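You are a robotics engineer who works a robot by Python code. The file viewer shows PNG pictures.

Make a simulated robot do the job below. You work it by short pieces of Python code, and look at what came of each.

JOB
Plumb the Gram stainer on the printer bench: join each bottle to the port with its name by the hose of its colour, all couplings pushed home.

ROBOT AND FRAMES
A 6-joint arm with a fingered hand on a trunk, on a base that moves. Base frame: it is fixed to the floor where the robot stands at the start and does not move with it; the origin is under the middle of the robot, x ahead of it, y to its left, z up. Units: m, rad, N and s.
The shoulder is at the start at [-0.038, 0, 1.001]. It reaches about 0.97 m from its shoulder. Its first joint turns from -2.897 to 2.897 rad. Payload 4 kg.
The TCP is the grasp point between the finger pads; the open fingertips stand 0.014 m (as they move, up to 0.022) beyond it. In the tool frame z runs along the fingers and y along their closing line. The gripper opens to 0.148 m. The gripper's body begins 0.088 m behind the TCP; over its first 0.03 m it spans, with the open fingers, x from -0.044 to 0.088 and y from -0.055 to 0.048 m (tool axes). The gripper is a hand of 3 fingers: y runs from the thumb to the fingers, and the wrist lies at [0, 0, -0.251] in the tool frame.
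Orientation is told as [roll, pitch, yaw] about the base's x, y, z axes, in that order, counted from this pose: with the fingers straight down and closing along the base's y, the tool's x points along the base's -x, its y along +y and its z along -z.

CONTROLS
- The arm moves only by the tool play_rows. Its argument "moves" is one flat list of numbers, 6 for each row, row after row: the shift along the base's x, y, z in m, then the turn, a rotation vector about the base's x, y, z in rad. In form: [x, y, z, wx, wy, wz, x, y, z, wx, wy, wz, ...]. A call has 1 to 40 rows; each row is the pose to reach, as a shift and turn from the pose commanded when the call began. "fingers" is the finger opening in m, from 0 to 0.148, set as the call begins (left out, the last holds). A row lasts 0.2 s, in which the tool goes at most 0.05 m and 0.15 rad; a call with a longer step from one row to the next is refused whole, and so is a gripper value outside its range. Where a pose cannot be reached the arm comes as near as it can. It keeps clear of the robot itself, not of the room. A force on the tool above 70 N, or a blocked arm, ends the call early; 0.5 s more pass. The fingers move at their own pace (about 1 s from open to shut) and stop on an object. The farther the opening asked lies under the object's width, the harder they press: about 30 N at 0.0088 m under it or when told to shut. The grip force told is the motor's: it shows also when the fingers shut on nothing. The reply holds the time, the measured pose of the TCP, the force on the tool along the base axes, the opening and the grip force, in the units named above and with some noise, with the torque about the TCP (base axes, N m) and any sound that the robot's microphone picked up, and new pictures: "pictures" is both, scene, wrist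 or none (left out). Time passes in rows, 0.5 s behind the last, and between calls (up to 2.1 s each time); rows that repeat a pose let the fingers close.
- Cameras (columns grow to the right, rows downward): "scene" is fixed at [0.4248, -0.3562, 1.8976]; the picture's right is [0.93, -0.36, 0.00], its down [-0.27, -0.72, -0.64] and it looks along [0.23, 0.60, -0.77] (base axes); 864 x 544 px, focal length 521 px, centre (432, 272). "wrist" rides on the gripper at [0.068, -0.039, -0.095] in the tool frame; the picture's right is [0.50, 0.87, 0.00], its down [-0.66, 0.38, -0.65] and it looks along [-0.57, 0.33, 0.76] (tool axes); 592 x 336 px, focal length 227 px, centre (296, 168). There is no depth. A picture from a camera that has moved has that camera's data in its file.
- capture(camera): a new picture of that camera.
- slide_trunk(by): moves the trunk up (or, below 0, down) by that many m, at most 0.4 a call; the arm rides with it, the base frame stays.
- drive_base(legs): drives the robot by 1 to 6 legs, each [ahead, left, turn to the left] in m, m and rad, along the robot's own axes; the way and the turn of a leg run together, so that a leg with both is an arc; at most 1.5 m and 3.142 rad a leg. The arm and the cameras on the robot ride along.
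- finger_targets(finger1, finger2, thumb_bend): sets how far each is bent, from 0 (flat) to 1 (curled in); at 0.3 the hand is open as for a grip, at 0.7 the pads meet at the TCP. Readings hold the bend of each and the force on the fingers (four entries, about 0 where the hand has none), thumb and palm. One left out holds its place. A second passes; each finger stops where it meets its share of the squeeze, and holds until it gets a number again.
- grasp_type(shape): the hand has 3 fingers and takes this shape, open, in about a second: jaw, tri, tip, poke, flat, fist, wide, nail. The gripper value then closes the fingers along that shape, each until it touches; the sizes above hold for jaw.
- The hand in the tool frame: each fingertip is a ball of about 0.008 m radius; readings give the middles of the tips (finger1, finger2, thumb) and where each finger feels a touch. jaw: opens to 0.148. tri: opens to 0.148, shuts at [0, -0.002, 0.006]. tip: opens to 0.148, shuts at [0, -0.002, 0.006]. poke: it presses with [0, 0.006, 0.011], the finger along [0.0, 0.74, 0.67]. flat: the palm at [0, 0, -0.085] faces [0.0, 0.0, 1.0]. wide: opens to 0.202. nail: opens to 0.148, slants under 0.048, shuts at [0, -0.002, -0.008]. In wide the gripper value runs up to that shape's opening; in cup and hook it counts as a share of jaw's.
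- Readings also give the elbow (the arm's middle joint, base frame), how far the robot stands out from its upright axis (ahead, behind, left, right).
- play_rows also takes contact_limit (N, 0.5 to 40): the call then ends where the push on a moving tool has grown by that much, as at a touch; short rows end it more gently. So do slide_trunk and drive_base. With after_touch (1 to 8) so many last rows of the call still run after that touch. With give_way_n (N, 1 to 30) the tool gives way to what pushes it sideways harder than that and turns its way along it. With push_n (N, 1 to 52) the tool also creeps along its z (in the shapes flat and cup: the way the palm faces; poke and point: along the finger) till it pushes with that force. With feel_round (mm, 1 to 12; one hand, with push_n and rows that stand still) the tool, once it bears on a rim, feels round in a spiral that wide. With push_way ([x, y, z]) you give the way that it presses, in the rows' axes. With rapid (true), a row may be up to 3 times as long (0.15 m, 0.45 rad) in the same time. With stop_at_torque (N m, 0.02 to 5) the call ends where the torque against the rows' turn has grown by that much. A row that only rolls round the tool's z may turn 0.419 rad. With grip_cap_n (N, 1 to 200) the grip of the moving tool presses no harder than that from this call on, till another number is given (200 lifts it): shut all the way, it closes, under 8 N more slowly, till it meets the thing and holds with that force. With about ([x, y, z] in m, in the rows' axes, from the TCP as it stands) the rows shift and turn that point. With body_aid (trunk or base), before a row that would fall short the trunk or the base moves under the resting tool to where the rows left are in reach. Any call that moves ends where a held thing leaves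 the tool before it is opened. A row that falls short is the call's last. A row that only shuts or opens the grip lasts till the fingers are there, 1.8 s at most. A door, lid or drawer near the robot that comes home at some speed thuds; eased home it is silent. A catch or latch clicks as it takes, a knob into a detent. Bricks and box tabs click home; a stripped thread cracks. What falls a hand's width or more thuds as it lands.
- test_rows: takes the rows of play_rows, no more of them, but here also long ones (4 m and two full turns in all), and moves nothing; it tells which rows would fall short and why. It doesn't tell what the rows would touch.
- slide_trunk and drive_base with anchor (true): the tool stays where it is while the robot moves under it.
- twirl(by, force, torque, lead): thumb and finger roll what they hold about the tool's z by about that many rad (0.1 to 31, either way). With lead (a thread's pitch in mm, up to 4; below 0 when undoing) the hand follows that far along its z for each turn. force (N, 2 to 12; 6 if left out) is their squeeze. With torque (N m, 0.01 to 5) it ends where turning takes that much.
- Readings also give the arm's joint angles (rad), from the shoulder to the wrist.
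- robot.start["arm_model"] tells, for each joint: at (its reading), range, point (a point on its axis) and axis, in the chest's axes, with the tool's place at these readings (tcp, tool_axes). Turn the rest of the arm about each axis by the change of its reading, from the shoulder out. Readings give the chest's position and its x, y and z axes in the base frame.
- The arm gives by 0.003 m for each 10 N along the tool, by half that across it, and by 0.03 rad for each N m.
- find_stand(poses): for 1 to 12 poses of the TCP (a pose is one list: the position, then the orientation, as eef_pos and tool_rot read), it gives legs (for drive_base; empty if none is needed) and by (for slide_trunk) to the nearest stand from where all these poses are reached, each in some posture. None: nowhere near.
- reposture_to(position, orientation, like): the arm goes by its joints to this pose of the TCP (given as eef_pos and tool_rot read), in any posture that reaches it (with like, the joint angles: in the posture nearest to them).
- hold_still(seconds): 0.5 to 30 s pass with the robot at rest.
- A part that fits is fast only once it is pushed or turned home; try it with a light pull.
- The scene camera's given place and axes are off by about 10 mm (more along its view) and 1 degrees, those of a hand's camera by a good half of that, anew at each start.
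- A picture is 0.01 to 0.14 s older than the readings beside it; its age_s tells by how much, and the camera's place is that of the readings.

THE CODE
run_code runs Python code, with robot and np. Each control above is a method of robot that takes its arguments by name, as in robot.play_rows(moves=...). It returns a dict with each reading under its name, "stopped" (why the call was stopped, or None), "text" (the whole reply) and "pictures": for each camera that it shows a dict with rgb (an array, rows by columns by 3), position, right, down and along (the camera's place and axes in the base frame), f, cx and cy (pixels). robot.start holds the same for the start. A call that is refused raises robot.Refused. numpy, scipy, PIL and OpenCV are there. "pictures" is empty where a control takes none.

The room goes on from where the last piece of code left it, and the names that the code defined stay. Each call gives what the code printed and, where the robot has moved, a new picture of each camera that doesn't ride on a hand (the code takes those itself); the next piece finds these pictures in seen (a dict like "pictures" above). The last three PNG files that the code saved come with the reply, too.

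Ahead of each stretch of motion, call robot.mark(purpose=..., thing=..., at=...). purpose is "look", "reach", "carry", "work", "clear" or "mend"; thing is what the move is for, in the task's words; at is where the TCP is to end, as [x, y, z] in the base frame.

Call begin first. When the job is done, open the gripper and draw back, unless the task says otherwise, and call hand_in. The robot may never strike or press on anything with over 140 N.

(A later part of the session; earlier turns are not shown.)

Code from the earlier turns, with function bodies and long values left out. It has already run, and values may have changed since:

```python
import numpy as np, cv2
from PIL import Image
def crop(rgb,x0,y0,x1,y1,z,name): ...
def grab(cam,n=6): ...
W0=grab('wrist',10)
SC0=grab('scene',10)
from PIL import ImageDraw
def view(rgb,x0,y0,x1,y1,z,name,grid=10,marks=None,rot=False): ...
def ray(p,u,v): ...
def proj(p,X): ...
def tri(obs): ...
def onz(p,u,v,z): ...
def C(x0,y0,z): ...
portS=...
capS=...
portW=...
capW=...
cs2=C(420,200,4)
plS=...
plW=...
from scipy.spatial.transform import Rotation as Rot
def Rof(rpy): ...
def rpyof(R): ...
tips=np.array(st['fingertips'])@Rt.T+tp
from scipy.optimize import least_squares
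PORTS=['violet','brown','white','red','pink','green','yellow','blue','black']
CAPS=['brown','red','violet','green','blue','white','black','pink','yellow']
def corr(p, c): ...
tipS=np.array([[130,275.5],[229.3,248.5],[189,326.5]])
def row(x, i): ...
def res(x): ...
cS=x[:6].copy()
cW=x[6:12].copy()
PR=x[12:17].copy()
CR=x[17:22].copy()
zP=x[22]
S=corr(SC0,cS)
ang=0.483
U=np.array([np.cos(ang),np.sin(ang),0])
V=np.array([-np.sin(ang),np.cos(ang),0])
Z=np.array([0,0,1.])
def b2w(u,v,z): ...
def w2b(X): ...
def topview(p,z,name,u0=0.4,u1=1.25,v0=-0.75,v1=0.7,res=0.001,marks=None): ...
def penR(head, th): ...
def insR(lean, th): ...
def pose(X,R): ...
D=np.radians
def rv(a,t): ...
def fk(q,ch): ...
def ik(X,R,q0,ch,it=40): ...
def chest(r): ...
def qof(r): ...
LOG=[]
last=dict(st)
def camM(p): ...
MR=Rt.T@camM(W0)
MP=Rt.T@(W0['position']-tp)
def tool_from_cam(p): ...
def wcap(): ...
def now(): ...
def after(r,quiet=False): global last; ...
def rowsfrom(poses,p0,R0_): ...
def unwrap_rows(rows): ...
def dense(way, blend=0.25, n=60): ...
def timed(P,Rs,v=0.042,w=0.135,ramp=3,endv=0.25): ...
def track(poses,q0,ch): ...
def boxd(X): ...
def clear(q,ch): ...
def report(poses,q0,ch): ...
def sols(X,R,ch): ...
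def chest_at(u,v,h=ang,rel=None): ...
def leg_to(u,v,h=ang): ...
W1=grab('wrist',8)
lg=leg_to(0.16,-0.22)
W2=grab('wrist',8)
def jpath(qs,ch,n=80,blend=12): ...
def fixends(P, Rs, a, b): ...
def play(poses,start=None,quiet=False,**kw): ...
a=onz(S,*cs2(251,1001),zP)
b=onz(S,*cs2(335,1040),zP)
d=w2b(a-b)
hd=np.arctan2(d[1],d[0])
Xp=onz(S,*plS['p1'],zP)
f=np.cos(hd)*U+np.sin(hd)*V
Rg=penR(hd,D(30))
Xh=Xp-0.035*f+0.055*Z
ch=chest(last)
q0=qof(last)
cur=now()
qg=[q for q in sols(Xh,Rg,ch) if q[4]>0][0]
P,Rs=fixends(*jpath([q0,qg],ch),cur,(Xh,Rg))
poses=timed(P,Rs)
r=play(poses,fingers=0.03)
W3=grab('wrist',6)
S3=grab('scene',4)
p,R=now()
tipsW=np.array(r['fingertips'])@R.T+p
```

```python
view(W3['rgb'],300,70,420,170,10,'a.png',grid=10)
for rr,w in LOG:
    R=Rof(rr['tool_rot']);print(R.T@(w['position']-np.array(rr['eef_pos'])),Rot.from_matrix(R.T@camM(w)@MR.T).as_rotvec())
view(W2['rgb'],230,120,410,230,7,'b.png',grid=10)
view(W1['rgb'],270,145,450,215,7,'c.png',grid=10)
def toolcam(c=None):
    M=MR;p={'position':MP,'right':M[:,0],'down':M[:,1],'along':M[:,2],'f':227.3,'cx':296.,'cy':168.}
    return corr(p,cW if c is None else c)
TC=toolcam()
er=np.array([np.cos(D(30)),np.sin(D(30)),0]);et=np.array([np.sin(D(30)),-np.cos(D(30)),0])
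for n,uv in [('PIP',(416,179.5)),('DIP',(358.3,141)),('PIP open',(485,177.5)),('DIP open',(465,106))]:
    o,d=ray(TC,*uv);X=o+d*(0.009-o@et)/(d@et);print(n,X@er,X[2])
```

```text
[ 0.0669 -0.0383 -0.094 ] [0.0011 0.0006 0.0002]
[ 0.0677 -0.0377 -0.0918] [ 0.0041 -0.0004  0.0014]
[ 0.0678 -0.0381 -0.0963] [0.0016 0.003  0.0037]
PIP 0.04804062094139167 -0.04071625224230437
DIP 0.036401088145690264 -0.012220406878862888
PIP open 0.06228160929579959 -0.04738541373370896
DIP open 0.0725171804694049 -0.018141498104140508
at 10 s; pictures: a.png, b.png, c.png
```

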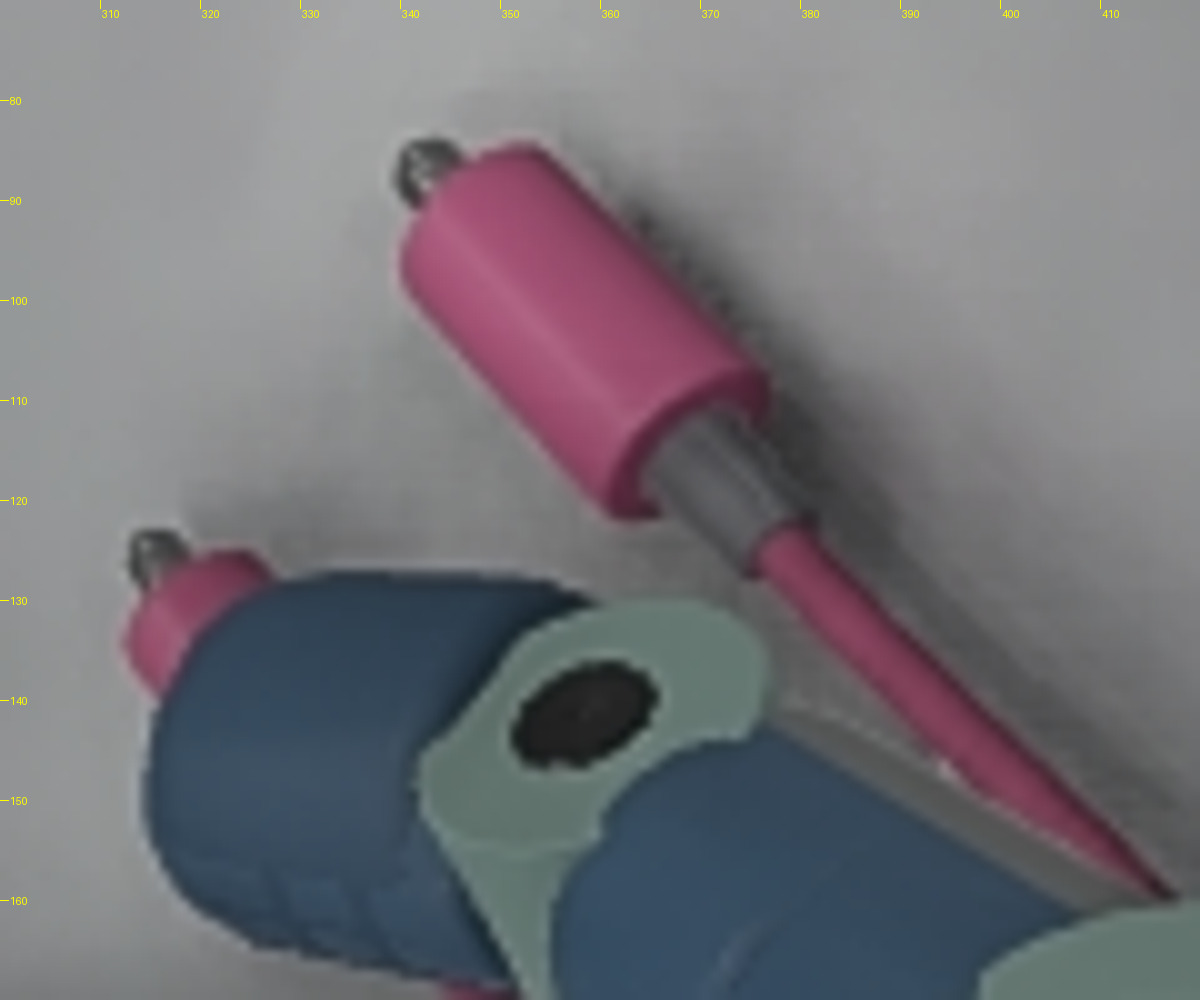

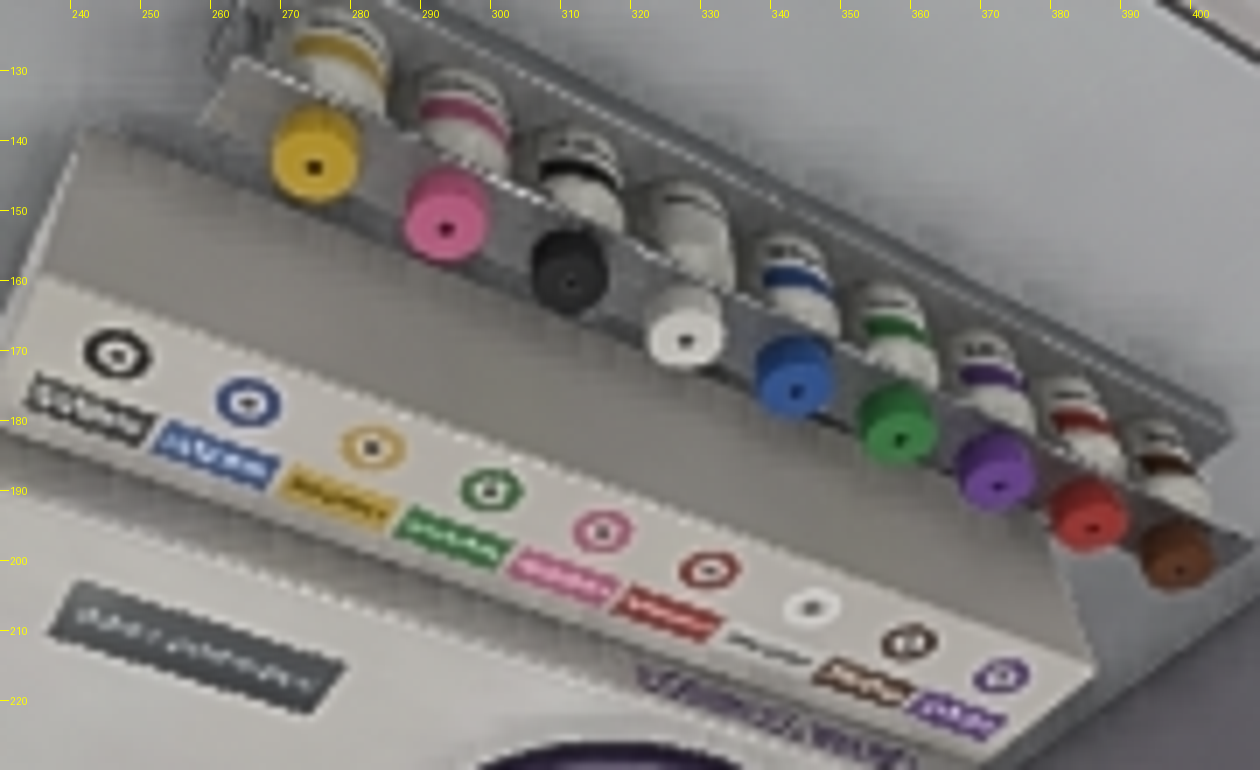

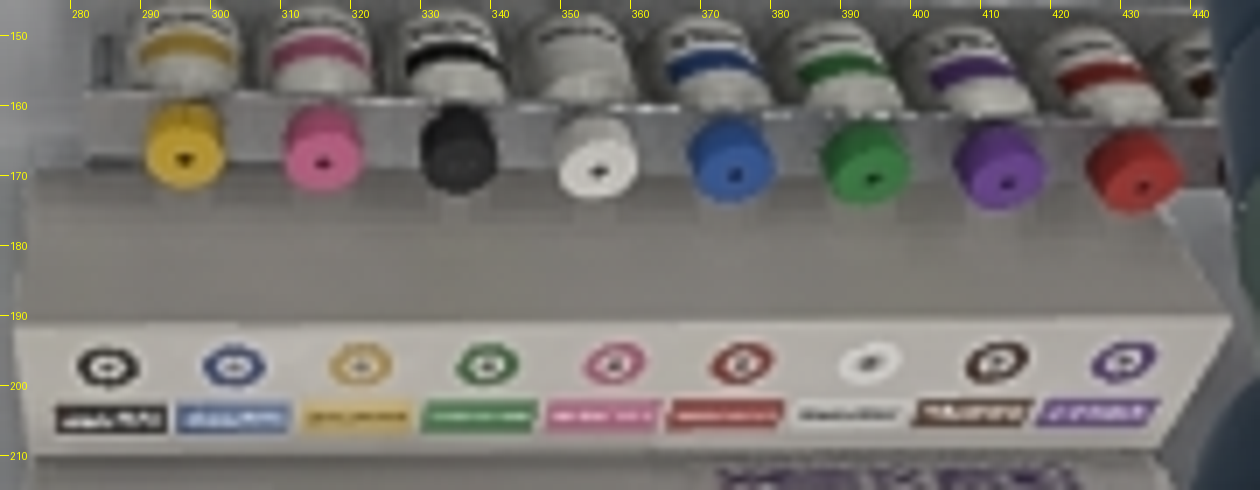

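```python
from scipy.ndimage import map_coordinates, gaussian_filter
def darkdot(rgb,uv,rad=2.5,it=3):
    g=rgb.astype(float).max(2);u,v=uv
    for _ in range(it):
        n=int(rad+2);xs=np.arange(int(u)-n,int(u)+n+1);ys=np.arange(int(v)-n,int(v)+n+1)
        if xs[0]<0 or ys[0]<0 or xs[-1]>=g.shape[1] or ys[-1]>=g.shape[0]: return None
        XX,YY=np.meshgrid(xs+.5,ys+.5);G=g[np.ix_(ys,xs)];rr=np.hypot(XX-u,YY-v);m=rr<=rad
        w=np.clip(np.percentile(G[m],75)*0.85-G,0,None)*m
        if w.sum()<1: return None
        u,v=(w*XX).sum()/w.sum(),(w*YY).sum()/w.sum()
    return np.array([u,v])
c1=C(270,145,7);c2=C(230,120,7)
OBS=[]  # (picture, kind 'S'/'W', point name, uv, sigma)
for k in portS: OBS.append((SC0,'S','P'+k,portS[k],0.25))
for k in capS: OBS.append((SC0,'S','C'+k,capS[k],0.25))
for k in portW: OBS.append((W0,'W','P'+k,portW[k],0.25))
for k in capW: OBS.append((W0,'W','C'+k,capW[k],0.3))
for k,uv in dict(black=(108,367),blue=(234,366),yellow=(360,365),green=(487,365),pink=(615,364),red=(742,363),white=(870,362),brown=(997,361),violet=(1124,360)).items(): OBS.append((W1,'W','P'+k,c1(*uv),0.25))
for k,uv in dict(yellow=(184,159),pink=(323,163),white=(599,171),blue=(735,175),green=(873,179),violet=(1007,183),red=(1143,187)).items(): OBS.append((W1,'W','C'+k,c1(*uv),0.25))
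for k,uv in dict(black=(117,355),blue=(248,402),yellow=(372,447),green=(490,490),pink=(602,531),red=(709,570),white=(811,608),brown=(909,642),violet=(1001,676)).items(): OBS.append((W2,'W','P'+k,c2(*uv),0.25))
for k,uv in dict(yellow=(314,167),pink=(446,229),black=(570,283),white=(686,341),blue=(797,391),green=(900,440),violet=(998,485),red=(1092,528),brown=(1179,570)).items(): OBS.append((W2,'W','C'+k,c2(*uv),0.25))
for k in plS: OBS.append((SC0,'S','L'+k,plS[k],0.4))
for k in plW: OBS.append((W0,'W','L'+k,plW[k],0.4))
c3=C(300,70,10)
OBS.append((W3,'W','Lp2',c3(577,326),1.0))
OBS+= [(W3,'W','Lp2t',c3(430,175),0.4),(W3,'W','Lp1t',c3(158,560),0.4),(SC0,'S','Lp1t',cs2(252,1002),0.4),(SC0,'S','Lp2t',cs2(281,931),0.4)]
view(W2['rgb'],100,0,230,200,6,'a.png',marks=proj(corr(W2,cW),np.array([onz(S,*plS[k],zP) for k in plS])))
def bundle(OBS,posenoise=(0.0007,0.001),verbose=True,rowsig=0.0003):
    names=sorted({o[2] for o in OBS});pics=[]
    for o in OBS:
        if o[1]=='W' and not any(o[0] is p for p in pics): pics.append(o[0])
    X0={}
    for n in names:
        if n[0]=='P': X0[n]=row(PR,PORTS.index(n[1:]))
        elif n[0]=='C': X0[n]=row(CR,CAPS.index(n[1:]))
        else:
            o=[o for o in OBS if o[2]==n][0];X0[n]=onz(corr(o[0],cS if o[1]=='S' else cW),*o[3],zP)
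    ni={n:i for i,n in enumerate(names)};nb=23+6*len(pics)
    grp=[(SC0,None,[o for o in OBS if o[1]=='S'])]+[(p,j,[o for o in OBS if o[0] is p]) for j,p in enumerate(pics)]
    G=[(p,j,np.array([ni[o[2]] for o in os_]),np.array([o[3] for o in os_],float),np.array([o[4] for o in os_])[:,None]) for p,j,os_ in grp]
    def res(x):
        X=x[nb:].reshape(-1,3);r=[]
        for p,j,ii,uv,sg in G:
            c=corr(p,x[:6]) if j is None else corr(p,x[6:12]+x[23+6*j:29+6*j])
            r.append(((proj(c,X[ii])-uv)/sg).ravel())
        for n in names:
            if n[0]=='P': r.append((X[ni[n]]-row(x[12:17],PORTS.index(n[1:])))/0.0001)
            elif n[0]=='C': r.append((X[ni[n]]-row(x[17:22],CAPS.index(n[1:])))/np.array([rowsig,rowsig,0.0001]))
            else: r.append([(X[ni[n],2]-x[22])/0.0003])
        r+=[x[:3]/0.012,x[3:6]/0.017,x[6:9]/0.005,x[9:12]/0.01,(x[23:nb].reshape(-1,6)/np.repeat(posenoise,3)).ravel()]
        r.append(((proj(corr(SC0,x[:6]),tips)-tipS)/2).ravel())
        return np.concatenate(r)
    x0=np.r_[cS,cW,PR,CR,zP,np.zeros(6*len(pics)),np.concatenate([X0[n] for n in names])]
    sol=least_squares(res,x0,x_scale='jac');x=sol.x;sd=np.sqrt(np.diag(np.linalg.inv(sol.jac.T@sol.jac)))
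    if verbose:
        print('rms',np.sqrt(np.mean(sol.fun**2)));print('cS',x[:6],'cW',x[6:12]);print('PR',x[12:17],'CR',x[17:22],'zP',x[22]);print('sd',sd[:23]);print(x[23:nb].reshape(-1,6))
    return x,{n:x[nb:].reshape(-1,3)[ni[n]] for n in names}
x,PTS=bundle(OBS)
x2,_=bundle(OBS,posenoise=(0.0001,0.0002))
```

```text
rms 0.3189467561944333
cS [ 0.0078  0.0004  0.0102 -0.0229  0.0121  0.0123] cW [ 0.0009 -0.0071 -0.0017 -0.0045 -0.0023  0.005 ]
PR [0.5648 0.6129 1.0148 0.5243 0.057 ] CR [0.4591 0.5921 1.0021 0.4771 0.057 ] zP 0.907688770353641
sd [0.004  0.0037 0.0043 0.0036 0.004  0.0035 0.0022 0.0019 0.003  0.0026 0.003  0.0035 0.0026 0.0027 0.0031 0.0048 0.0003 0.0024 0.0027 0.003  0.0047
 0.0003 0.0032]
[[-0.0001  0.0001  0.0003  0.0001 -0.0003 -0.0001]
 [ 0.0001 -0.0003  0.0003  0.0004 -0.0002  0.0003]
 [-0.      0.0002 -0.0005 -0.0005  0.0004 -0.0001]
 [ 0.     -0.0001 -0.0001  0.      0.     -0.    ]]
rms 0.351441936621568
cS [ 0.0064  0.002   0.0079 -0.0213  0.0153  0.0151] cW [-0.     -0.0056 -0.0026 -0.005  -0.0044  0.0078]
PR [0.5677 0.612  1.0165 0.52   0.0571] CR [0.4619 0.5915 1.0037 0.4729 0.057 ] zP 0.9094030263199168
sd [0.003  0.0032 0.0037 0.0033 0.0024 0.0024 0.0016 0.0015 0.0025 0.0022 0.002  0.002  0.0012 0.0011 0.0024 0.0029 0.0002 0.0011 0.001  0.0022 0.0027
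 0.0002 0.0023]
[[-0.      0.      0.     -0.     -0.0001  0.    ]
 [ 0.     -0.      0.      0.0001  0.     -0.    ]
 [ 0.      0.     -0.     -0.0001  0.      0.    ]
 [ 0.     -0.     -0.     -0.      0.     -0.    ]]
at 10 s; pictures: a.png
```

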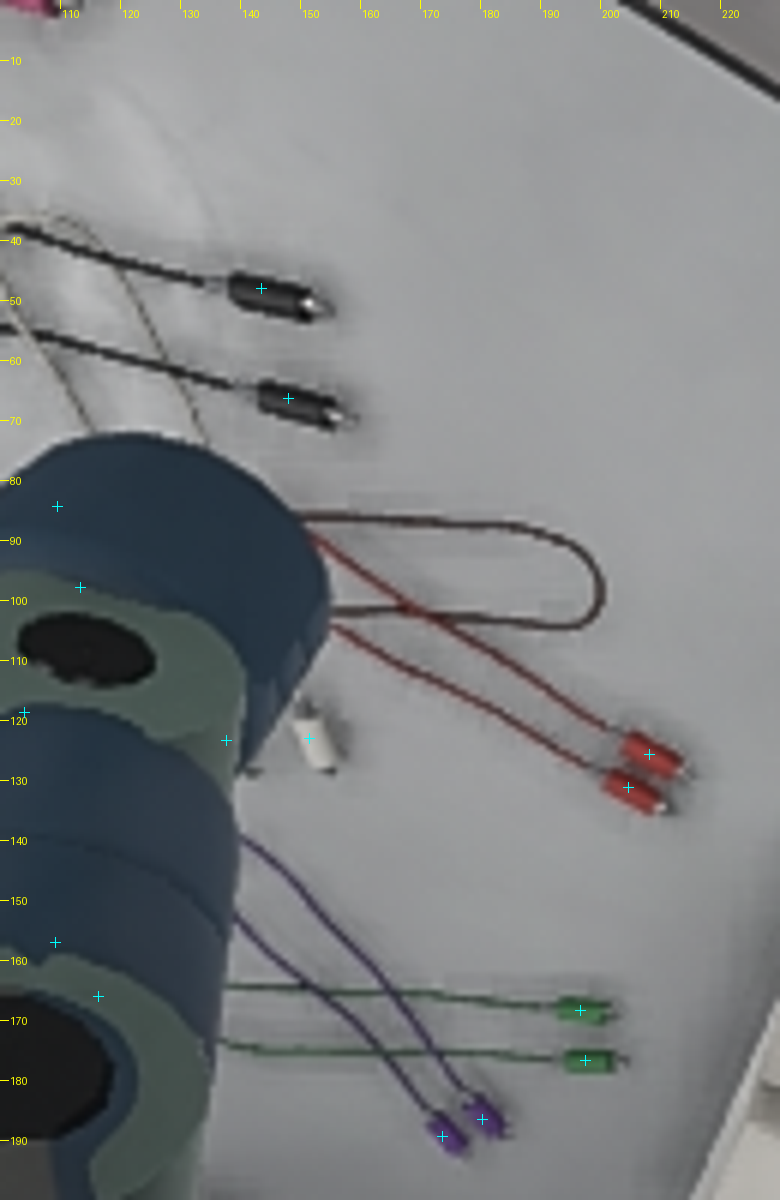

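```python
c4=C(100,0,6)
for k,uv in dict(k1=(272,295),k2=(301,405),r1=(651,755),r2=(632,790),g1=(583,1010),g2=(590,1061),v1=(485,1115),v2=(447,1135),w1=(314,738)).items(): OBS.append((W2,'W','L'+k,c4(*uv),0.4))
x,PTS=bundle(OBS,posenoise=(0.0003,0.0004))
def adopt(x):
    global cS,cW,PR,CR,zP,S,TC
    cS=x[:6].copy();cW=x[6:12].copy();PR=x[12:17].copy();CR=x[17:22].copy();zP=x[22];S=corr(SC0,cS);TC=toolcam()
adopt(x)
DIM=dict(R=0.007,L=0.026,rs=0.0028,ls=0.005,lf=0.012,rf0=0.0042,rf1=0.003)  # ls: ball centre ahead of front face
def perp(a):
    e=np.cross(a,[0.3,0.5,0.81]);e/=np.linalg.norm(e);return e,np.cross(a,e)
def plug_edges(c,a,cam,dm=None,parts=('side','front','rear','ball','ferr')):
    # c: body centre, a: axis toward tip. returns 3D contour points, tangents, labels
    dm=DIM if dm is None else dm
    R_,L=dm['R'],dm['L'];o=cam['position'];w=o-c;h=w@a;e1=w-h*a;d=np.linalg.norm(e1);e1/=d;e2=np.cross(a,e1)
    t0=np.arccos(R_/d);P=[];T=[];Lb=[]
    def add(p,t,l): P.append(p);T.append(t);Lb.append(l)
    def ring(s,r,ts,l):
        for t in ts: add(c+s*a+r*(np.cos(t)*e1+np.sin(t)*e2),-np.sin(t)*e1+np.cos(t)*e2,l)
    if 'side' in parts:
        for sg in (1,-1):
            for s in np.linspace(-L/2+0.001,L/2-0.001,16): add(c+s*a+R_*(np.cos(t0)*e1+sg*np.sin(t0)*e2),a,'side')
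    near=np.linspace(-t0+0.15,t0-0.15,12);far=np.linspace(t0+0.1,2*np.pi-t0-0.1,14)
    if 'front' in parts: ring(L/2,R_,near if h<L/2 else far,'front')
    if 'rear' in parts: ring(-L/2,R_,near if h>-L/2 else far[[0,1,2,3,10,11,12,13]],'rear')
    if 'ball' in parts:
        b=c+(L/2+dm['ls'])*a;n=(o-b)/np.linalg.norm(o-b);g1=a-(a@n)*n;g1/=np.linalg.norm(g1);g2=np.cross(n,g1)
        for t in np.linspace(-1.5,1.5,11): add(b+dm['rs']*(np.cos(t)*g1+np.sin(t)*g2),-np.sin(t)*g1+np.cos(t)*g2,'ball')
    if 'ferr' in parts:
        for sg in (1,-1):
            for s in np.linspace(0.45,0.95,4): add(c-(L/2+s*dm['lf'])*a+sg*(dm['rf0']+s*(dm['rf1']-dm['rf0']))*e2,a,'ferr')
    return np.array(P),np.array(T),np.array(Lb)
def sample(img,uv):
    return np.stack([map_coordinates(img[...,k],[uv[...,1]-.5,uv[...,0]-.5],order=1,mode='nearest') for k in range(3)],-1)
def find_edges(img,cam,P,T,rng,mask=None):
    uv=proj(cam,P);t=proj(cam,P+1e-4*T)-uv;t/=np.linalg.norm(t,axis=1)[:,None];n=np.stack([-t[:,1],t[:,0]],1)
    s=np.arange(-rng-1,rng+1.01,0.25)
    pr=sum(sample(img,uv[:,None]+s[None,:,None]*n[:,None]+k*t[:,None]) for k in (-0.6,0,0.6))/3
    Y=pr.mean(-1,keepdims=True);ft=np.concatenate([Y,2.0*(pr-Y)],-1)
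    g=np.linalg.norm(ft[:,4:]-ft[:,:-4],axis=-1);ss=s[2:-2]
    gw=g*np.exp(-0.5*(ss/rng)**2);i=np.clip(gw.argmax(1),2,len(ss)-3);ar=np.arange(len(P))
    win=np.stack([g[ar,i+k] for k in range(-2,3)],1);win=np.clip(win-0.5*win.max(1,keepdims=True),0,None)+1e-9
    off=(win*np.stack([ss[i+k] for k in range(-2,3)],1)).sum(1)/win.sum(1)
    E=uv+off[:,None]*n;w=np.clip((g[ar,i]-3)/12,0,1)*(np.abs(off)<rng)
    H,Wd=img.shape[:2];w=w*((E[:,0]>1)&(E[:,0]<Wd-1)&(E[:,1]>1)&(E[:,1]<H-1))
    if mask is not None:
        for Q_ in (uv,E): w=w*(~mask[np.clip(Q_[:,1].astype(int),0,H-1),np.clip(Q_[:,0].astype(int),0,Wd-1)])
    return E,n,w
def fit_plug(views,c,a,prior,rngs=(4,3,2,1.5,1.2),dims=(),parts=('side','front','rear','ball','ferr')):
    # views: list of (cam, mask); prior(c,a)-> residuals
    dm=dict(DIM);imgs=[v[0]['rgb'].astype(float) for v in views]
    for rng in rngs:
        e1,e2=perp(a);M=[]
        for (cam,mask),img in zip(views,imgs):
            P,T,Lb=plug_edges(c,a,cam,dm,parts);M.append(find_edges(img,cam,P,T,rng,mask)+(Lb,))
        def unpack(x):
            aa=a+x[3]*e1+x[4]*e2;d2=dict(dm)
            for k,n in enumerate(dims): d2[n]=dm[n]+x[5+k]*1e-3
            return c+x[:3]*1e-3,aa/np.linalg.norm(aa),d2
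        def res(x):
            cc,aa,d2=unpack(x);r=[]
            for (cam,mask),(E,n,w,Lb) in zip(views,M):
                P,_,_=plug_edges(cc,aa,cam,d2,parts);e=((proj(cam,P)-E)*n).sum(1)/(0.25*rng);r.append(w*np.sign(e)*np.sqrt(np.log1p(e**2))*(0.25*rng/0.5))
            return np.concatenate(r+[np.atleast_1d(prior(cc,aa))])
        sol=least_squares(res,np.zeros(5+len(dims)),x_scale=[1,1,1,.03,.03]+[1]*len(dims),max_nfev=12);c,a,dm=unpack(sol.x)
    return c,a,dm,M
def show_fit(cam,c,a,M,name,half=45,z=10,extra=None,dm=None):
    P,T,Lb=plug_edges(c,a,cam,dm);uv=proj(cam,P);m=proj(cam,c);x0,y0=int(m[0]-half*1.25),int(m[1]-half)
    im=Image.fromarray(cam['rgb']).crop((x0,y0,x0+int(2.5*half),y0+2*half));im=im.resize((im.width*z,im.height*z),Image.BICUBIC);d=ImageDraw.Draw(im)
    for q in uv: d.ellipse([(q[0]-x0)*z-1.5,(q[1]-y0)*z-1.5,(q[0]-x0)*z+1.5,(q[1]-y0)*z+1.5],fill=(0,255,255))
    if M is not None:
        for q,w in zip(M[0],M[2]):
            if w>0.2: d.ellipse([(q[0]-x0)*z-1.5,(q[1]-y0)*z-1.5,(q[0]-x0)*z+1.5,(q[1]-y0)*z+1.5],fill=(255,255,0))
    if extra is not None:
        for q in proj(cam,np.atleast_2d(extra)):
            u_,v_=(q[0]-x0)*z,(q[1]-y0)*z;d.line([(u_-7,v_),(u_+7,v_)],fill=(0,255,0));d.line([(u_,v_-7),(u_,v_+7)],fill=(0,255,0))
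    for xx in range((x0//10+1)*10,x0+int(2.5*half),10): d.line([((xx-x0)*z,0),((xx-x0)*z,8)],fill=(255,255,0)); d.text(((xx-x0)*z+2,8),str(xx),fill=(255,255,0))
    for yy in range((y0//10+1)*10,y0+2*half,10): d.line([(0,(yy-y0)*z),(8,(yy-y0)*z)],fill=(255,255,0)); d.text((10,(yy-y0)*z-5),str(yy),fill=(255,255,0))
    if name: im.save(name)
    return im
flat=lambda c,a:[(c[2]-zP)/0.0002,a[2]/0.01]
cam=corr(W3,cW);c0=onz(cam,*c3(577,326),zP);a0=onz(cam,*c3(430,175),zP)-c0;print(np.linalg.norm(a0));a0/=np.linalg.norm(a0)
c,a,dm,M=fit_plug([(cam,None)],c0,a0,flat,dims=('R','L','rs','ls','rf0','rf1'))
print(w2b(c),w2b(a),dm,np.linalg.norm(onz(cam,*c3(785,548),zP)-c)-dm['L']/2);show_fit(cam,c,a,M[0],'a.png',half=35,z=12,dm=dm)
```

```text
rms 0.37022976042725964
cS [ 0.0075 -0.0002  0.0124 -0.0248  0.0125  0.0155] cW [ 0.0015 -0.0066 -0.0004 -0.0022 -0.0043  0.0069]
PR [0.5657 0.6122 1.0132 0.5218 0.057 ] CR [0.4599 0.5917 1.0007 0.4747 0.0569] zP 0.905997371934786
sd [0.0032 0.0032 0.0037 0.003  0.0028 0.0027 0.0016 0.0017 0.0027 0.0019 0.0023 0.0026 0.0016 0.0015 0.0023 0.0036 0.0002 0.0015 0.0014 0.0022 0.0034
 0.0002 0.0023]
[[-0.0001 -0.      0.0002  0.0001 -0.0001  0.0001]
 [-0.     -0.0002  0.0001  0.0002 -0.0001  0.    ]
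 [ 0.0001  0.0002 -0.0003 -0.0003  0.0002 -0.0001]
 [-0.     -0.     -0.      0.      0.     -0.    ]]
0.01894964185752142
[ 0.5908 -0.3705  0.906 ] [-0.2595  0.9657 -0.0002] {'R': np.float64(0.006784331218177763), 'L': np.float64(0.025201956786309043), 'rs': np.float64(0.0024930166616088318), 'ls': np.float64(0.006843279558944585), 'lf': 0.012, 'rf0': np.float64(0.002480233173065826), 'rf1': np.float64(0.0017264796049059688)} 0.010938099241454662
at 10 s; pictures: a.png
```

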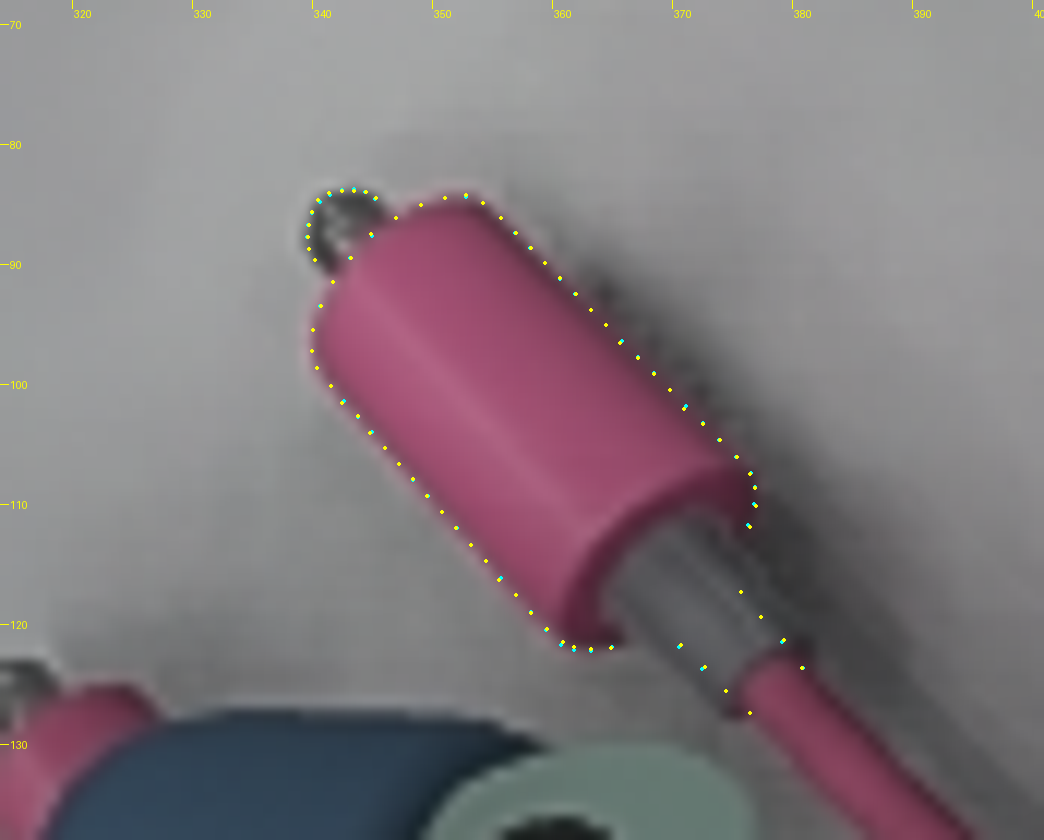

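```python
DIM.update(R=0.0068,L=0.0252,rs=0.0025,ls=0.0068,lf=0.011,rf0=0.0042,rf1=0.0026)
ZB=zP-DIM['R']
cam=corr(W3,cW);tipb=onz(cam,*c3(158,560),zP)
hs=onz(cam,*[v/2.4 for v in (880,470)],ZB+0.004)
d=w2b(onz(S,*cs2(251,1001),zP)-onz(S,*cs2(335,1040),zP));hd=np.arctan2(d[1],d[0]);print(np.degrees(hd));d=w2b(tipb-hs);print(np.degrees(np.arctan2(d[1],d[0])))
hd=D(104.5);a=np.cos(hd)*U+np.sin(hd)*V;c=tipb-(DIM['L']/2+DIM['ls'])*a
print(w2b(c));PL=(c,a)
PIN=np.array([0,0.0083,0.0058]);TH=D(32)
def grasp_pose(c,a,th=None,back=0.0055,yopen=0.0108):
    th=TH if th is None else th
    d=w2b(a);R=penR(np.arctan2(d[1],d[0]),th);ah=a*[1,1,0];ah/=np.linalg.norm(ah)
    X=c-(DIM['L']/2-back)*ah-R@PIN
    X[2]=ZB+0.008-(R@np.array([0,yopen,0.0058]))[2]
    return X,R
Xg,Rg=grasp_pose(c,a)
cur=now();poses=timed(*dense([cur,(Xg+0.025*Z-0.008*a,Rg),(Xg+0.008*Z,Rg)]),v=0.025)
report(poses,qof(last),chest(last))
r=play(poses)
W4=grab('wrist',6);cam=corr(W4,cW);p,R=now()
show_fit(cam,c,a,None,'a.png',half=55,z=8,extra=np.array(r['fingertips'])@R.T+p)
view(W4['rgb'],0,0,592,336,2,'b.png',grid=20)
```

```text
104.68177124130625
103.82128101322529
[ 0.5541 -0.3805  0.906 ]
rows 5 err 0.0000 margin [2.17 1.15 1.2  2.26 0.19 2.57] min|j6| 1.69 maxstep 0.05 clear 0.041 (part 1,row 4) qend [0.67 0.9  1.37 0.6  1.69 0.39]
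t 11.1 stop: None | uvz [ 0.5549 -0.3855  0.9272] F [ 0.4 -0.2  0.8] w 0.0294 gf 0.0 ff [0.3, 0.0, 0.0, 0.1, 0.1, 0.0] q [0.67 0.9  1.37 0.6  1.68 0.38]
at 12 s; pictures: scene, a.png, b.png
```

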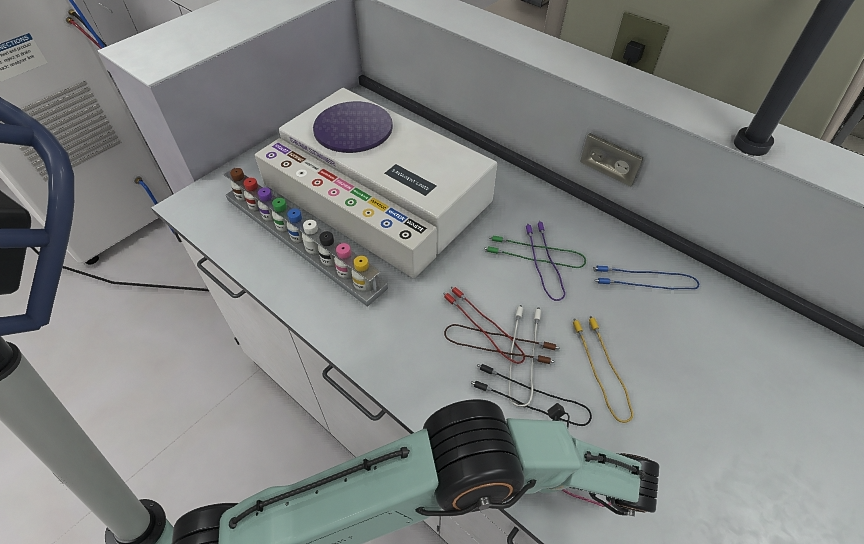

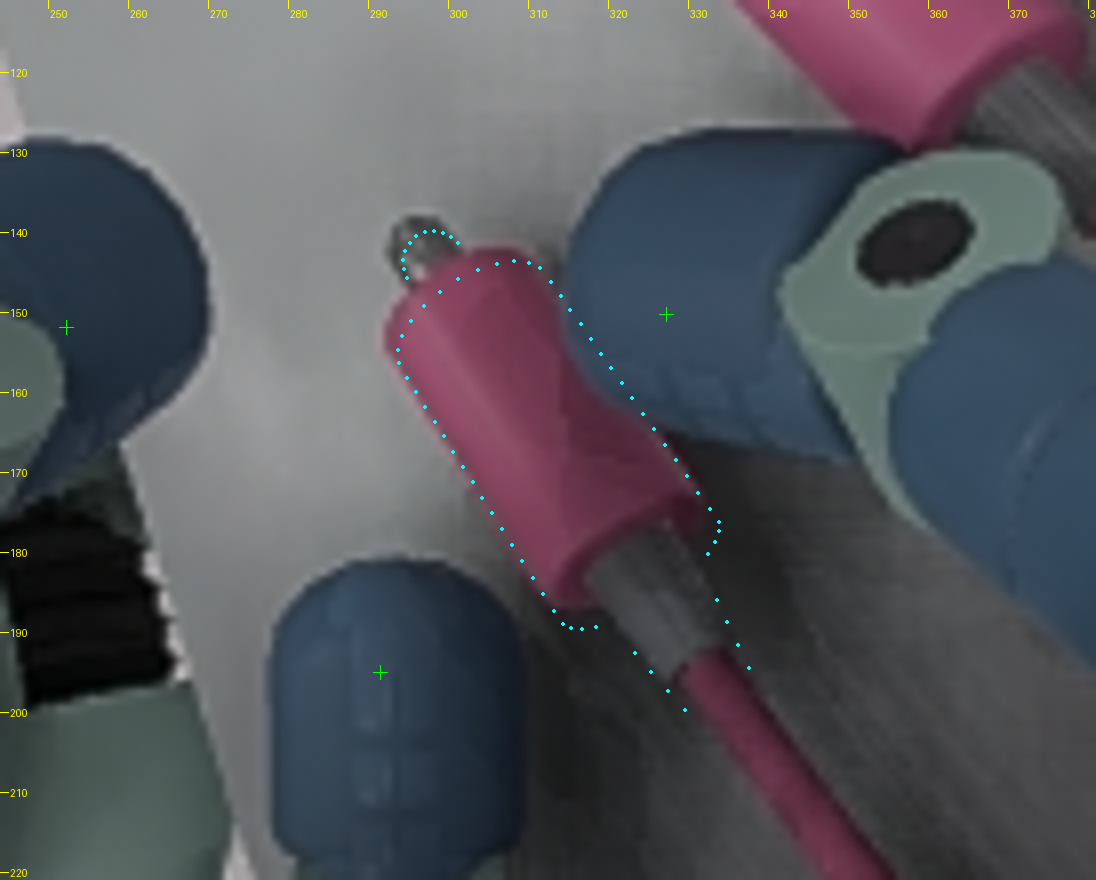

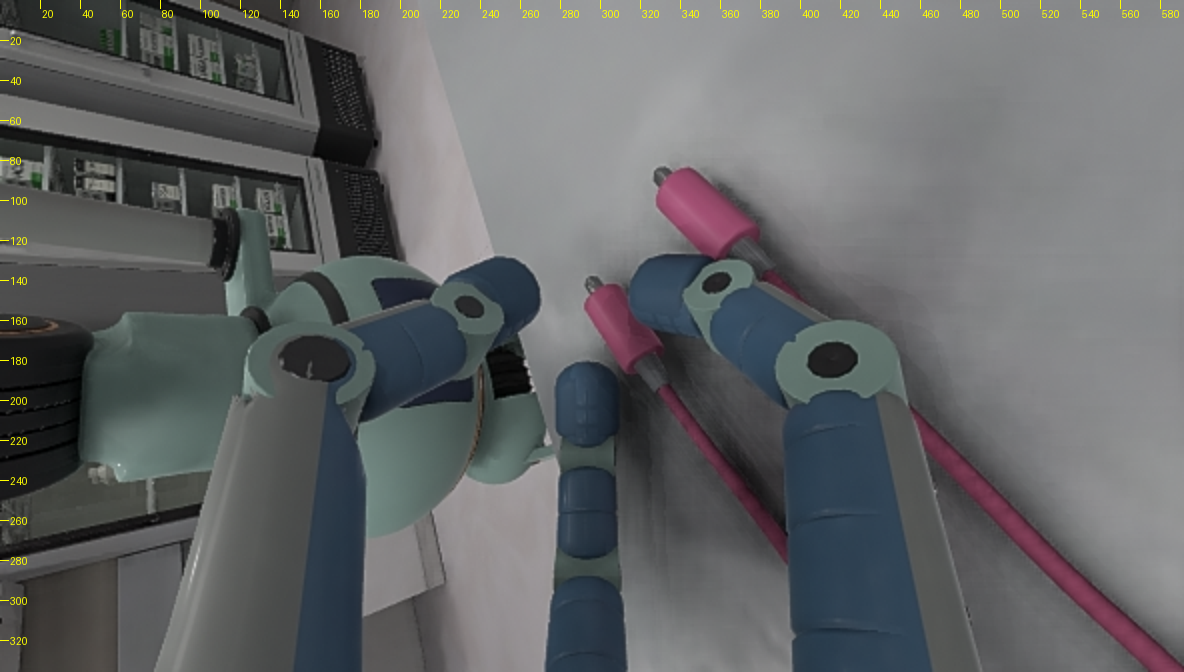

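```python
al=np.array([-0.6543*np.cos(D(30)),0.6543*0.5,0.7562]);al/=np.linalg.norm(al);rt=np.array([0.5,np.cos(D(30)),0]);MR=np.stack([rt,np.cross(al,rt),al],1);MP=np.array([0.068,-0.0392,-0.095])
for rr,w in LOG:
    R=Rof(rr['tool_rot']);print(R.T@(w['position']-np.array(rr['eef_pos']))-MP,Rot.from_matrix(R.T@camM(w)@MR.T).as_rotvec())
def circ_edges(pic,cen,rad,t0,t1,rng=4,n=14):
    ts=np.radians(np.linspace(t0,t1,n));img=pic['rgb'].astype(float);out=[]
    for t in ts:
        d=np.array([np.cos(t),np.sin(t)]);s=np.arange(rad-rng,rad+rng,0.2)
        pr=sample(img,np.array(cen)+s[:,None]*d);g=np.linalg.norm(pr[4:]-pr[:-4],axis=1);i=g.argmax();out.append(np.array(cen)+s[i+2]*d)
    return np.array(out)
FE=[(0.0823,0,circ_edges(W0,(462,98),28,-170,-40,6)),(0.0823,2,circ_edges(W0,(124,100),28,-140,-10,6)),(0.0823,1,circ_edges(W0,(294,246),12.5,-180,0,3)),
    (0.0225,0,circ_edges(W4,(333,146),18,170,270,3)),(0.0225,2,circ_edges(W4,(251,147),18.5,-90,40,3)),(0.0225,1,circ_edges(W4,(293.3,196),15.3,-180,0,3))]
view(W0['rgb'],60,50,530,290,3,'a.png',marks=np.vstack([f[2] for f in FE[:3]]))
view(W4['rgb'],200,110,400,230,7,'b.png',marks=np.vstack([f[2] for f in FE[3:]]))
AZ=np.radians([30,150,-90])
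def tipres(cw,rv_,offs):
    tc=toolcam(cw);r=[]
    for rad,i,E in FE:
        er_=np.array([np.cos(AZ[i]),np.sin(AZ[i]),0]);dl=np.array([0,0,1.])*(0.96 if rad>0.05 else 0.81)+er_*(0.27 if rad>0.05 else -0.59)
        cen=rad*er_+[0,0,0.0058]+offs*dl
        for e in E:
            o,d=ray(tc,*e);r.append(np.linalg.norm(np.cross(cen-o,d))-rv_)
    return np.array(r)
sol=least_squares(lambda y:np.r_[tipres(y[:6],y[6],y[7])/0.0005,y[:3]/0.005,y[3:6]/0.01],np.r_[np.zeros(6),0.009,0],x_scale=1e-3)
print(sol.x,np.sqrt(np.diag(np.linalg.inv(sol.jac.T@sol.jac))),np.std(sol.fun));print(sol.fun[:-6].reshape(6,-1).round(1))
```

```text
[-0.0011  0.0009  0.001 ] [-0.0013  0.0008  0.0003]
[-0.0003  0.0015  0.0032] [ 0.0017 -0.0002  0.0015]
[-0.0002  0.0011 -0.0013] [-0.0007  0.0032  0.0038]
[-0.0019  0.0004  0.0021] [-0.001  -0.0011  0.0022]
[ 0.0033 -0.004   0.0009 -0.0004 -0.0109  0.0039  0.01   -0.0035] [0.0007 0.0004 0.0003 0.0025 0.0047 0.0023 0.0001 0.0003] 0.6731771474847473
[[ 0.2 -0.5 -0.7 -0.9 -1.2 -0.9 -0.8 -0.9 -0.5 -1.  -0.1  2.2 -0.8 -0.2]
 [-0.3 -0.6 -0.3 -0.6 -0.5 -0.4 -0.6 -0.3 -0.5 -0.6 -0.7 -0.4 -0.3  0.5]
 [-0.7  0.  -0.  -0.2  1.  -1.5  0.1 -0.2 -0.9 -0.3 -0.4 -0.  -0.1 -0.8]
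 [-0.1  0.8  1.2 -0.2 -0.1  0.1  0.3  0.9  0.8  1.3  1.1  1.1  1.2  1.3]
 [ 0.9  0.2  1.1  0.5  0.4 -0.1  0.1 -0.1  0.4 -0.3 -0.2  0.3  0.2 -0.3]
 [-0.  -0.5  0.5  0.4  0.1  0.4 -0.5 -0.5  0.4  0.4  0.7  1.1  0.1  0.6]]
at 12 s; pictures: a.png, b.png
```

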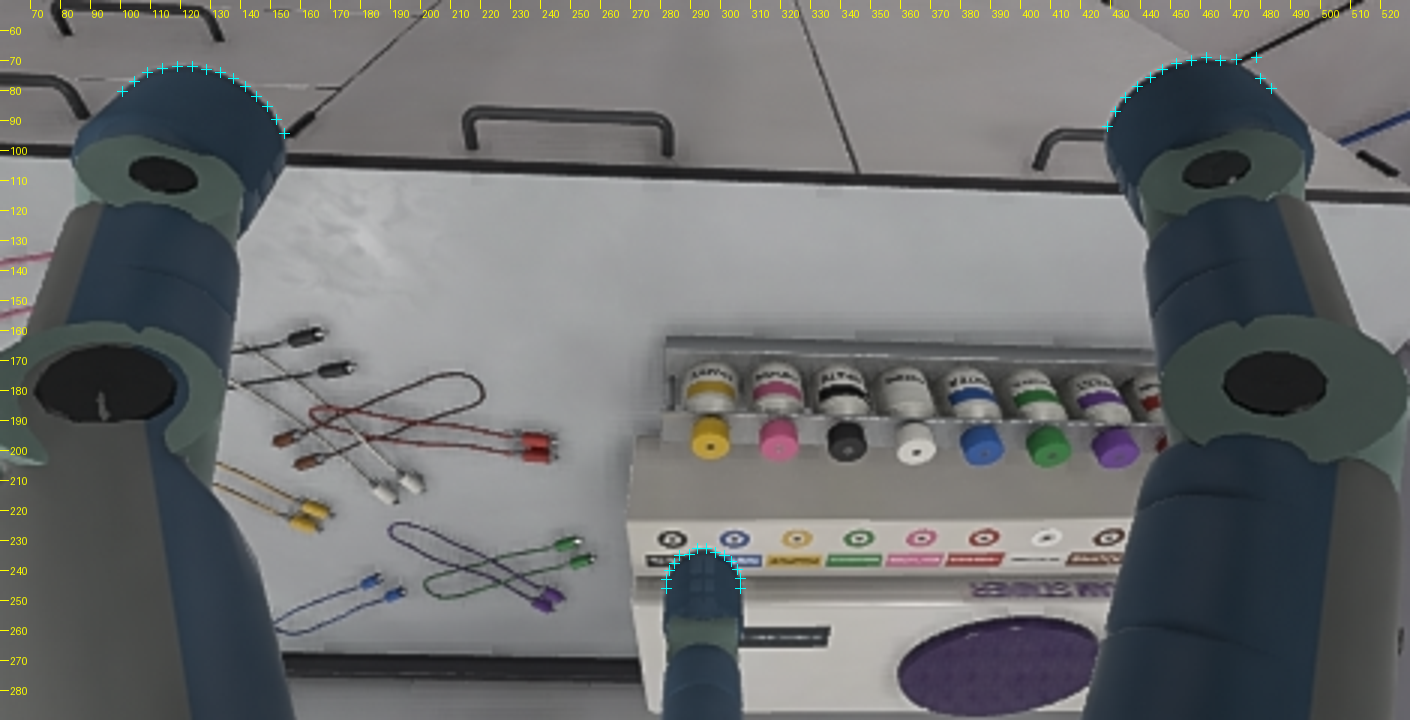

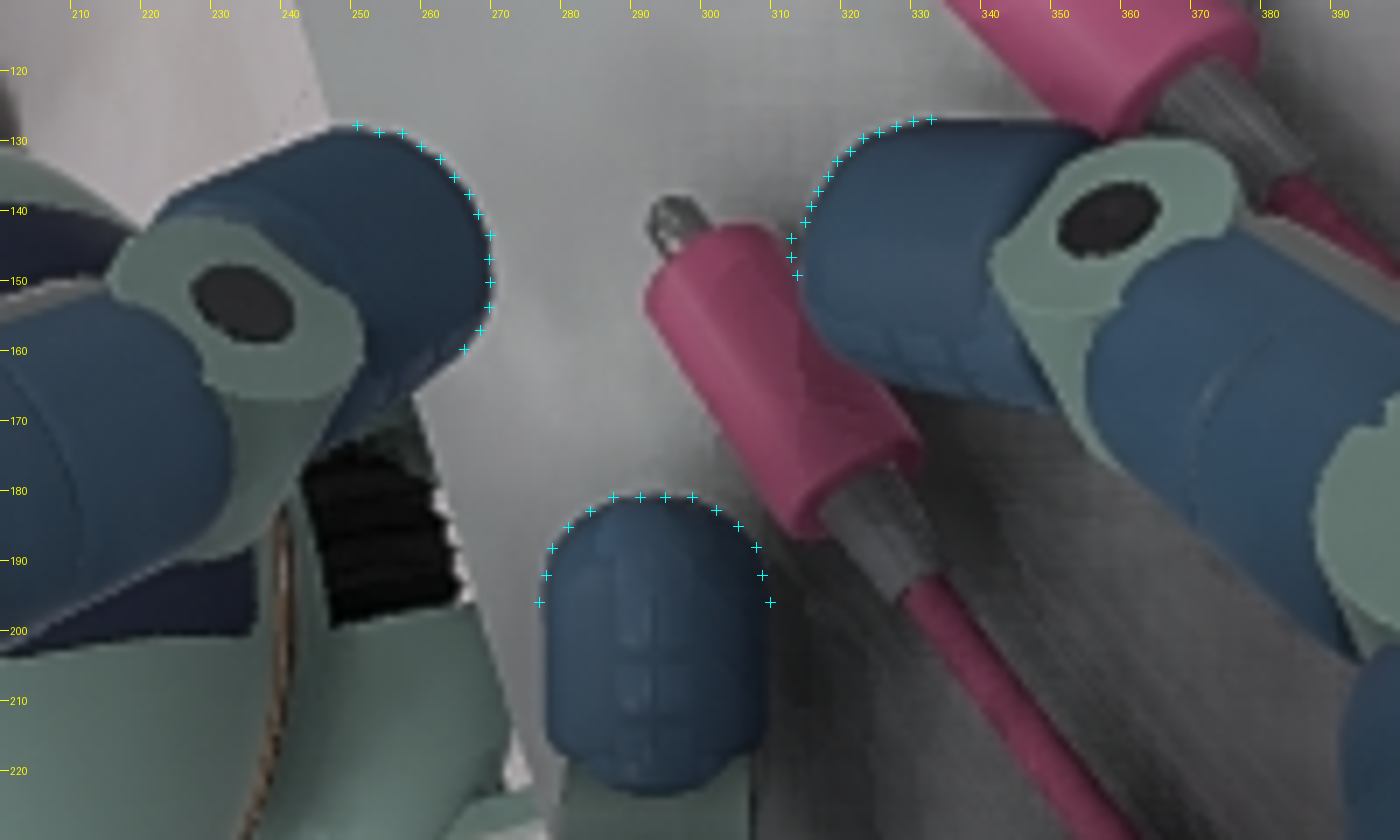

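```python
FE[3]=(FE[3][0],FE[3][1],FE[3][2][3:])
def bundle(OBS,posenoise=(0.0002,0.0003),verbose=True,rowsig=0.0003,extra=None):
    names=sorted({o[2] for o in OBS});pics=[]
    for o in OBS:
        if o[1]=='W' and not any(o[0] is p for p in pics): pics.append(o[0])
    X0={}
    for n in names:
        if n[0]=='P': X0[n]=row(PR,PORTS.index(n[1:]))
        elif n[0]=='C': X0[n]=row(CR,CAPS.index(n[1:]))
        else:
            o=[o for o in OBS if o[2]==n][0];X0[n]=onz(corr(o[0],cS if o[1]=='S' else cW),*o[3],zP)
    ni={n:i for i,n in enumerate(names)};nb=25+6*len(pics)
    grp=[(SC0,None,[o for o in OBS if o[1]=='S'])]+[(p,j,[o for o in OBS if o[0] is p]) for j,p in enumerate(pics)]
    G=[(p,j,np.array([ni[o[2]] for o in os_]),np.array([o[3] for o in os_],float),np.array([o[4] for o in os_])[:,None]) for p,j,os_ in grp]
    cache={}
    def res(x):
        X=x[nb:].reshape(-1,3);r=[]
        for p,j,ii,uv,sg in G:
            c=corr(p,x[:6]) if j is None else corr(p,x[6:12]+x[25+6*j:31+6*j])
            r.append(((proj(c,X[ii])-uv)/sg).ravel())
        for n in names:
            if n[0]=='P': r.append((X[ni[n]]-row(x[12:17],PORTS.index(n[1:])))/0.0001)
            elif n[0]=='C': r.append((X[ni[n]]-row(x[17:22],CAPS.index(n[1:])))/np.array([rowsig,rowsig,0.0001]))
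            else: r.append([(X[ni[n],2]-x[22])/0.0003])
        r+=[x[:3]/0.012,x[3:6]/0.017,x[6:9]/0.005,x[9:12]/0.01,(x[25:nb].reshape(-1,6)/np.repeat(posenoise,3)).ravel()]
        r.append(((proj(corr(SC0,x[:6]),tips)-tipS)/2).ravel())
        key=(x[6:12].tobytes(),x[23],x[24])
        if key not in cache: cache[key]=tipres(x[6:12],x[23],x[24])/0.001
        r.append(cache[key])
        if extra: r.append(np.atleast_1d(extra(x)))
        return np.concatenate(r)
    x0=np.r_[cS,cW,PR,CR,zP,0.01,-0.0035,np.zeros(6*len(pics)),np.concatenate([X0[n] for n in names])]
    sol=least_squares(res,x0,x_scale='jac',max_nfev=8);x=sol.x;sd=np.sqrt(np.diag(np.linalg.inv(sol.jac.T@sol.jac)))
    if verbose:
        print('rms',np.sqrt(np.mean(sol.fun**2)));print('cS',x[:6],'cW',x[6:12]);print('PR',x[12:17],'CR',x[17:22],'zP',x[22:25]);print('sd',sd[:23]);print('pose',np.abs(x[25:nb].reshape(-1,6)).max(0))
    return x,{n:x[nb:].reshape(-1,3)[ni[n]] for n in names}
def finger_pts(i,rad):
    s=(rad-0.0225)/(0.0823-0.0225);er_=np.array([np.cos(AZ[i]),np.sin(AZ[i]),0])
    pip=(0.048+s*0.0143)*er_+[0,0,-0.0407-s*0.0067];dip=(0.0364+s*0.036)*er_+[0,0,-0.0122-s*0.006];tip=rad*er_+[0,0,0.0058]
    tip=tip-0.0035*(tip-dip)/np.linalg.norm(tip-dip)
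    return [0.035*er_+[0,0,-0.09],pip,dip,tip]
def finger_mask(r,pad=0.0008):
    tc=toolcam();vv,uu=np.mgrid[0:336,0:592]+.5
    d=tc['along']+((uu-296)/227.3)[...,None]*tc['right']+((vv-168)/227.3)[...,None]*tc['down'];d/=np.linalg.norm(d,axis=-1,keepdims=True)
    m=np.zeros((336,592),bool)
    for i,t in enumerate(r['fingertips']):
        if i==1: continue
        f=finger_pts(i,np.hypot(t[0],t[1]))
        for a_,b_,rad in ((f[0],f[1],0.0105),(f[1],f[2],0.0105),(f[2],f[3],0.010)):
            for s in np.linspace(0,1,8):
                w=a_+s*(b_-a_)-tc['position'];m|=(w@w-(d@w)**2<(rad+pad)**2)&(d@w>0)
    return m
cam=corr(W4,cW);mk=finger_mask(last)
NF=('side','front','rear','ball')
c1_,a1_,_,M1=fit_plug([(cam,mk)],PL[0],PL[1],flat,parts=NF)
c20=onz(cam,354,106,zP);a20=onz(cam,331.5,88.5,zP)-c20;a20/=np.linalg.norm(a20)
c2_,a2_,_,M2=fit_plug([(cam,mk)],c20,a20,flat,parts=NF)
cam3=corr(W3,cW);c23,a23,_,_=fit_plug([(cam3,None)],onz(cam3,*c3(577,326),zP),a2_,flat,parts=NF)
tipof=lambda c,a:c+(DIM['L']/2+DIM['ls'])*a
print(w2b(c2_),w2b(c23))
OBS=[o for o in OBS if not(o[0] is W3 and o[2] in('Lp2','Lp2t'))]
OBS+=[(W3,'W','Lp2',proj(cam3,c23),0.3),(W3,'W','Lp2t',proj(cam3,tipof(c23,a23)),0.3),(W4,'W','Lp2',proj(cam,c2_),0.3),(W4,'W','Lp2t',proj(cam,tipof(c2_,a2_)),0.3),(W4,'W','Lp1',proj(cam,c1_),0.3),(W4,'W','Lp1t',proj(cam,tipof(c1_,a1_)),0.3)]
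x,PTS=bundle(OBS);adopt(x)
cam=corr(W4,cW);mk=finger_mask(last)
c,a,dm,M=fit_plug([(cam,mk)],PTS['Lp1'],a1_,flat,parts=NF,dims=('R','L','ls'));print(w2b(c),w2b(a),dm)
p,R=now();print('in tool',R.T@(c-p),R.T@a)
show_fit(cam,c,a,M[0],'a.png',half=55,z=8,extra=np.array(last['fingertips'])@R.T+p,dm=dm)
im=W4['rgb'].copy();im[mk,0]=150;view(im,0,0,592,336,2,'b.png')
```

```text
[ 0.5927 -0.3669  0.906 ] [ 0.5908 -0.3704  0.906 ]
rms 0.6608589147053849
cS [ 0.0066 -0.004   0.0119 -0.0291  0.0141  0.0167] cW [ 0.0029 -0.0038  0.0007  0.0028 -0.008   0.0072]
PR [0.5666 0.6108 1.0121 0.5223 0.0568] CR [0.4609 0.5902 1.0002 0.4746 0.0567] zP [ 0.9053  0.0101 -0.0034]
sd [0.0024 0.0027 0.0015 0.0023 0.0021 0.0016 0.0002 0.0004 0.0005 0.0012 0.0011 0.0014 0.0009 0.0009 0.0008 0.0022 0.0001 0.0008 0.0009 0.0009 0.0021
 0.0001 0.0008]
pose [0.0001 0.001  0.0004 0.0004 0.0002 0.0001]
[ 0.5529 -0.3808  0.9053] [-0.2632  0.9647 -0.0005] {'R': np.float64(0.006812261323047131), 'L': np.float64(0.02499885382027884), 'rs': 0.0025, 'ls': np.float64(0.007145638254537838), 'lf': 0.011, 'rf0': 0.0042, 'rf1': 0.0026}
in tool [-0.001   0.0136  0.0145] [-0.01   -0.5341  0.8454]
at 12 s; pictures: a.png, b.png
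```

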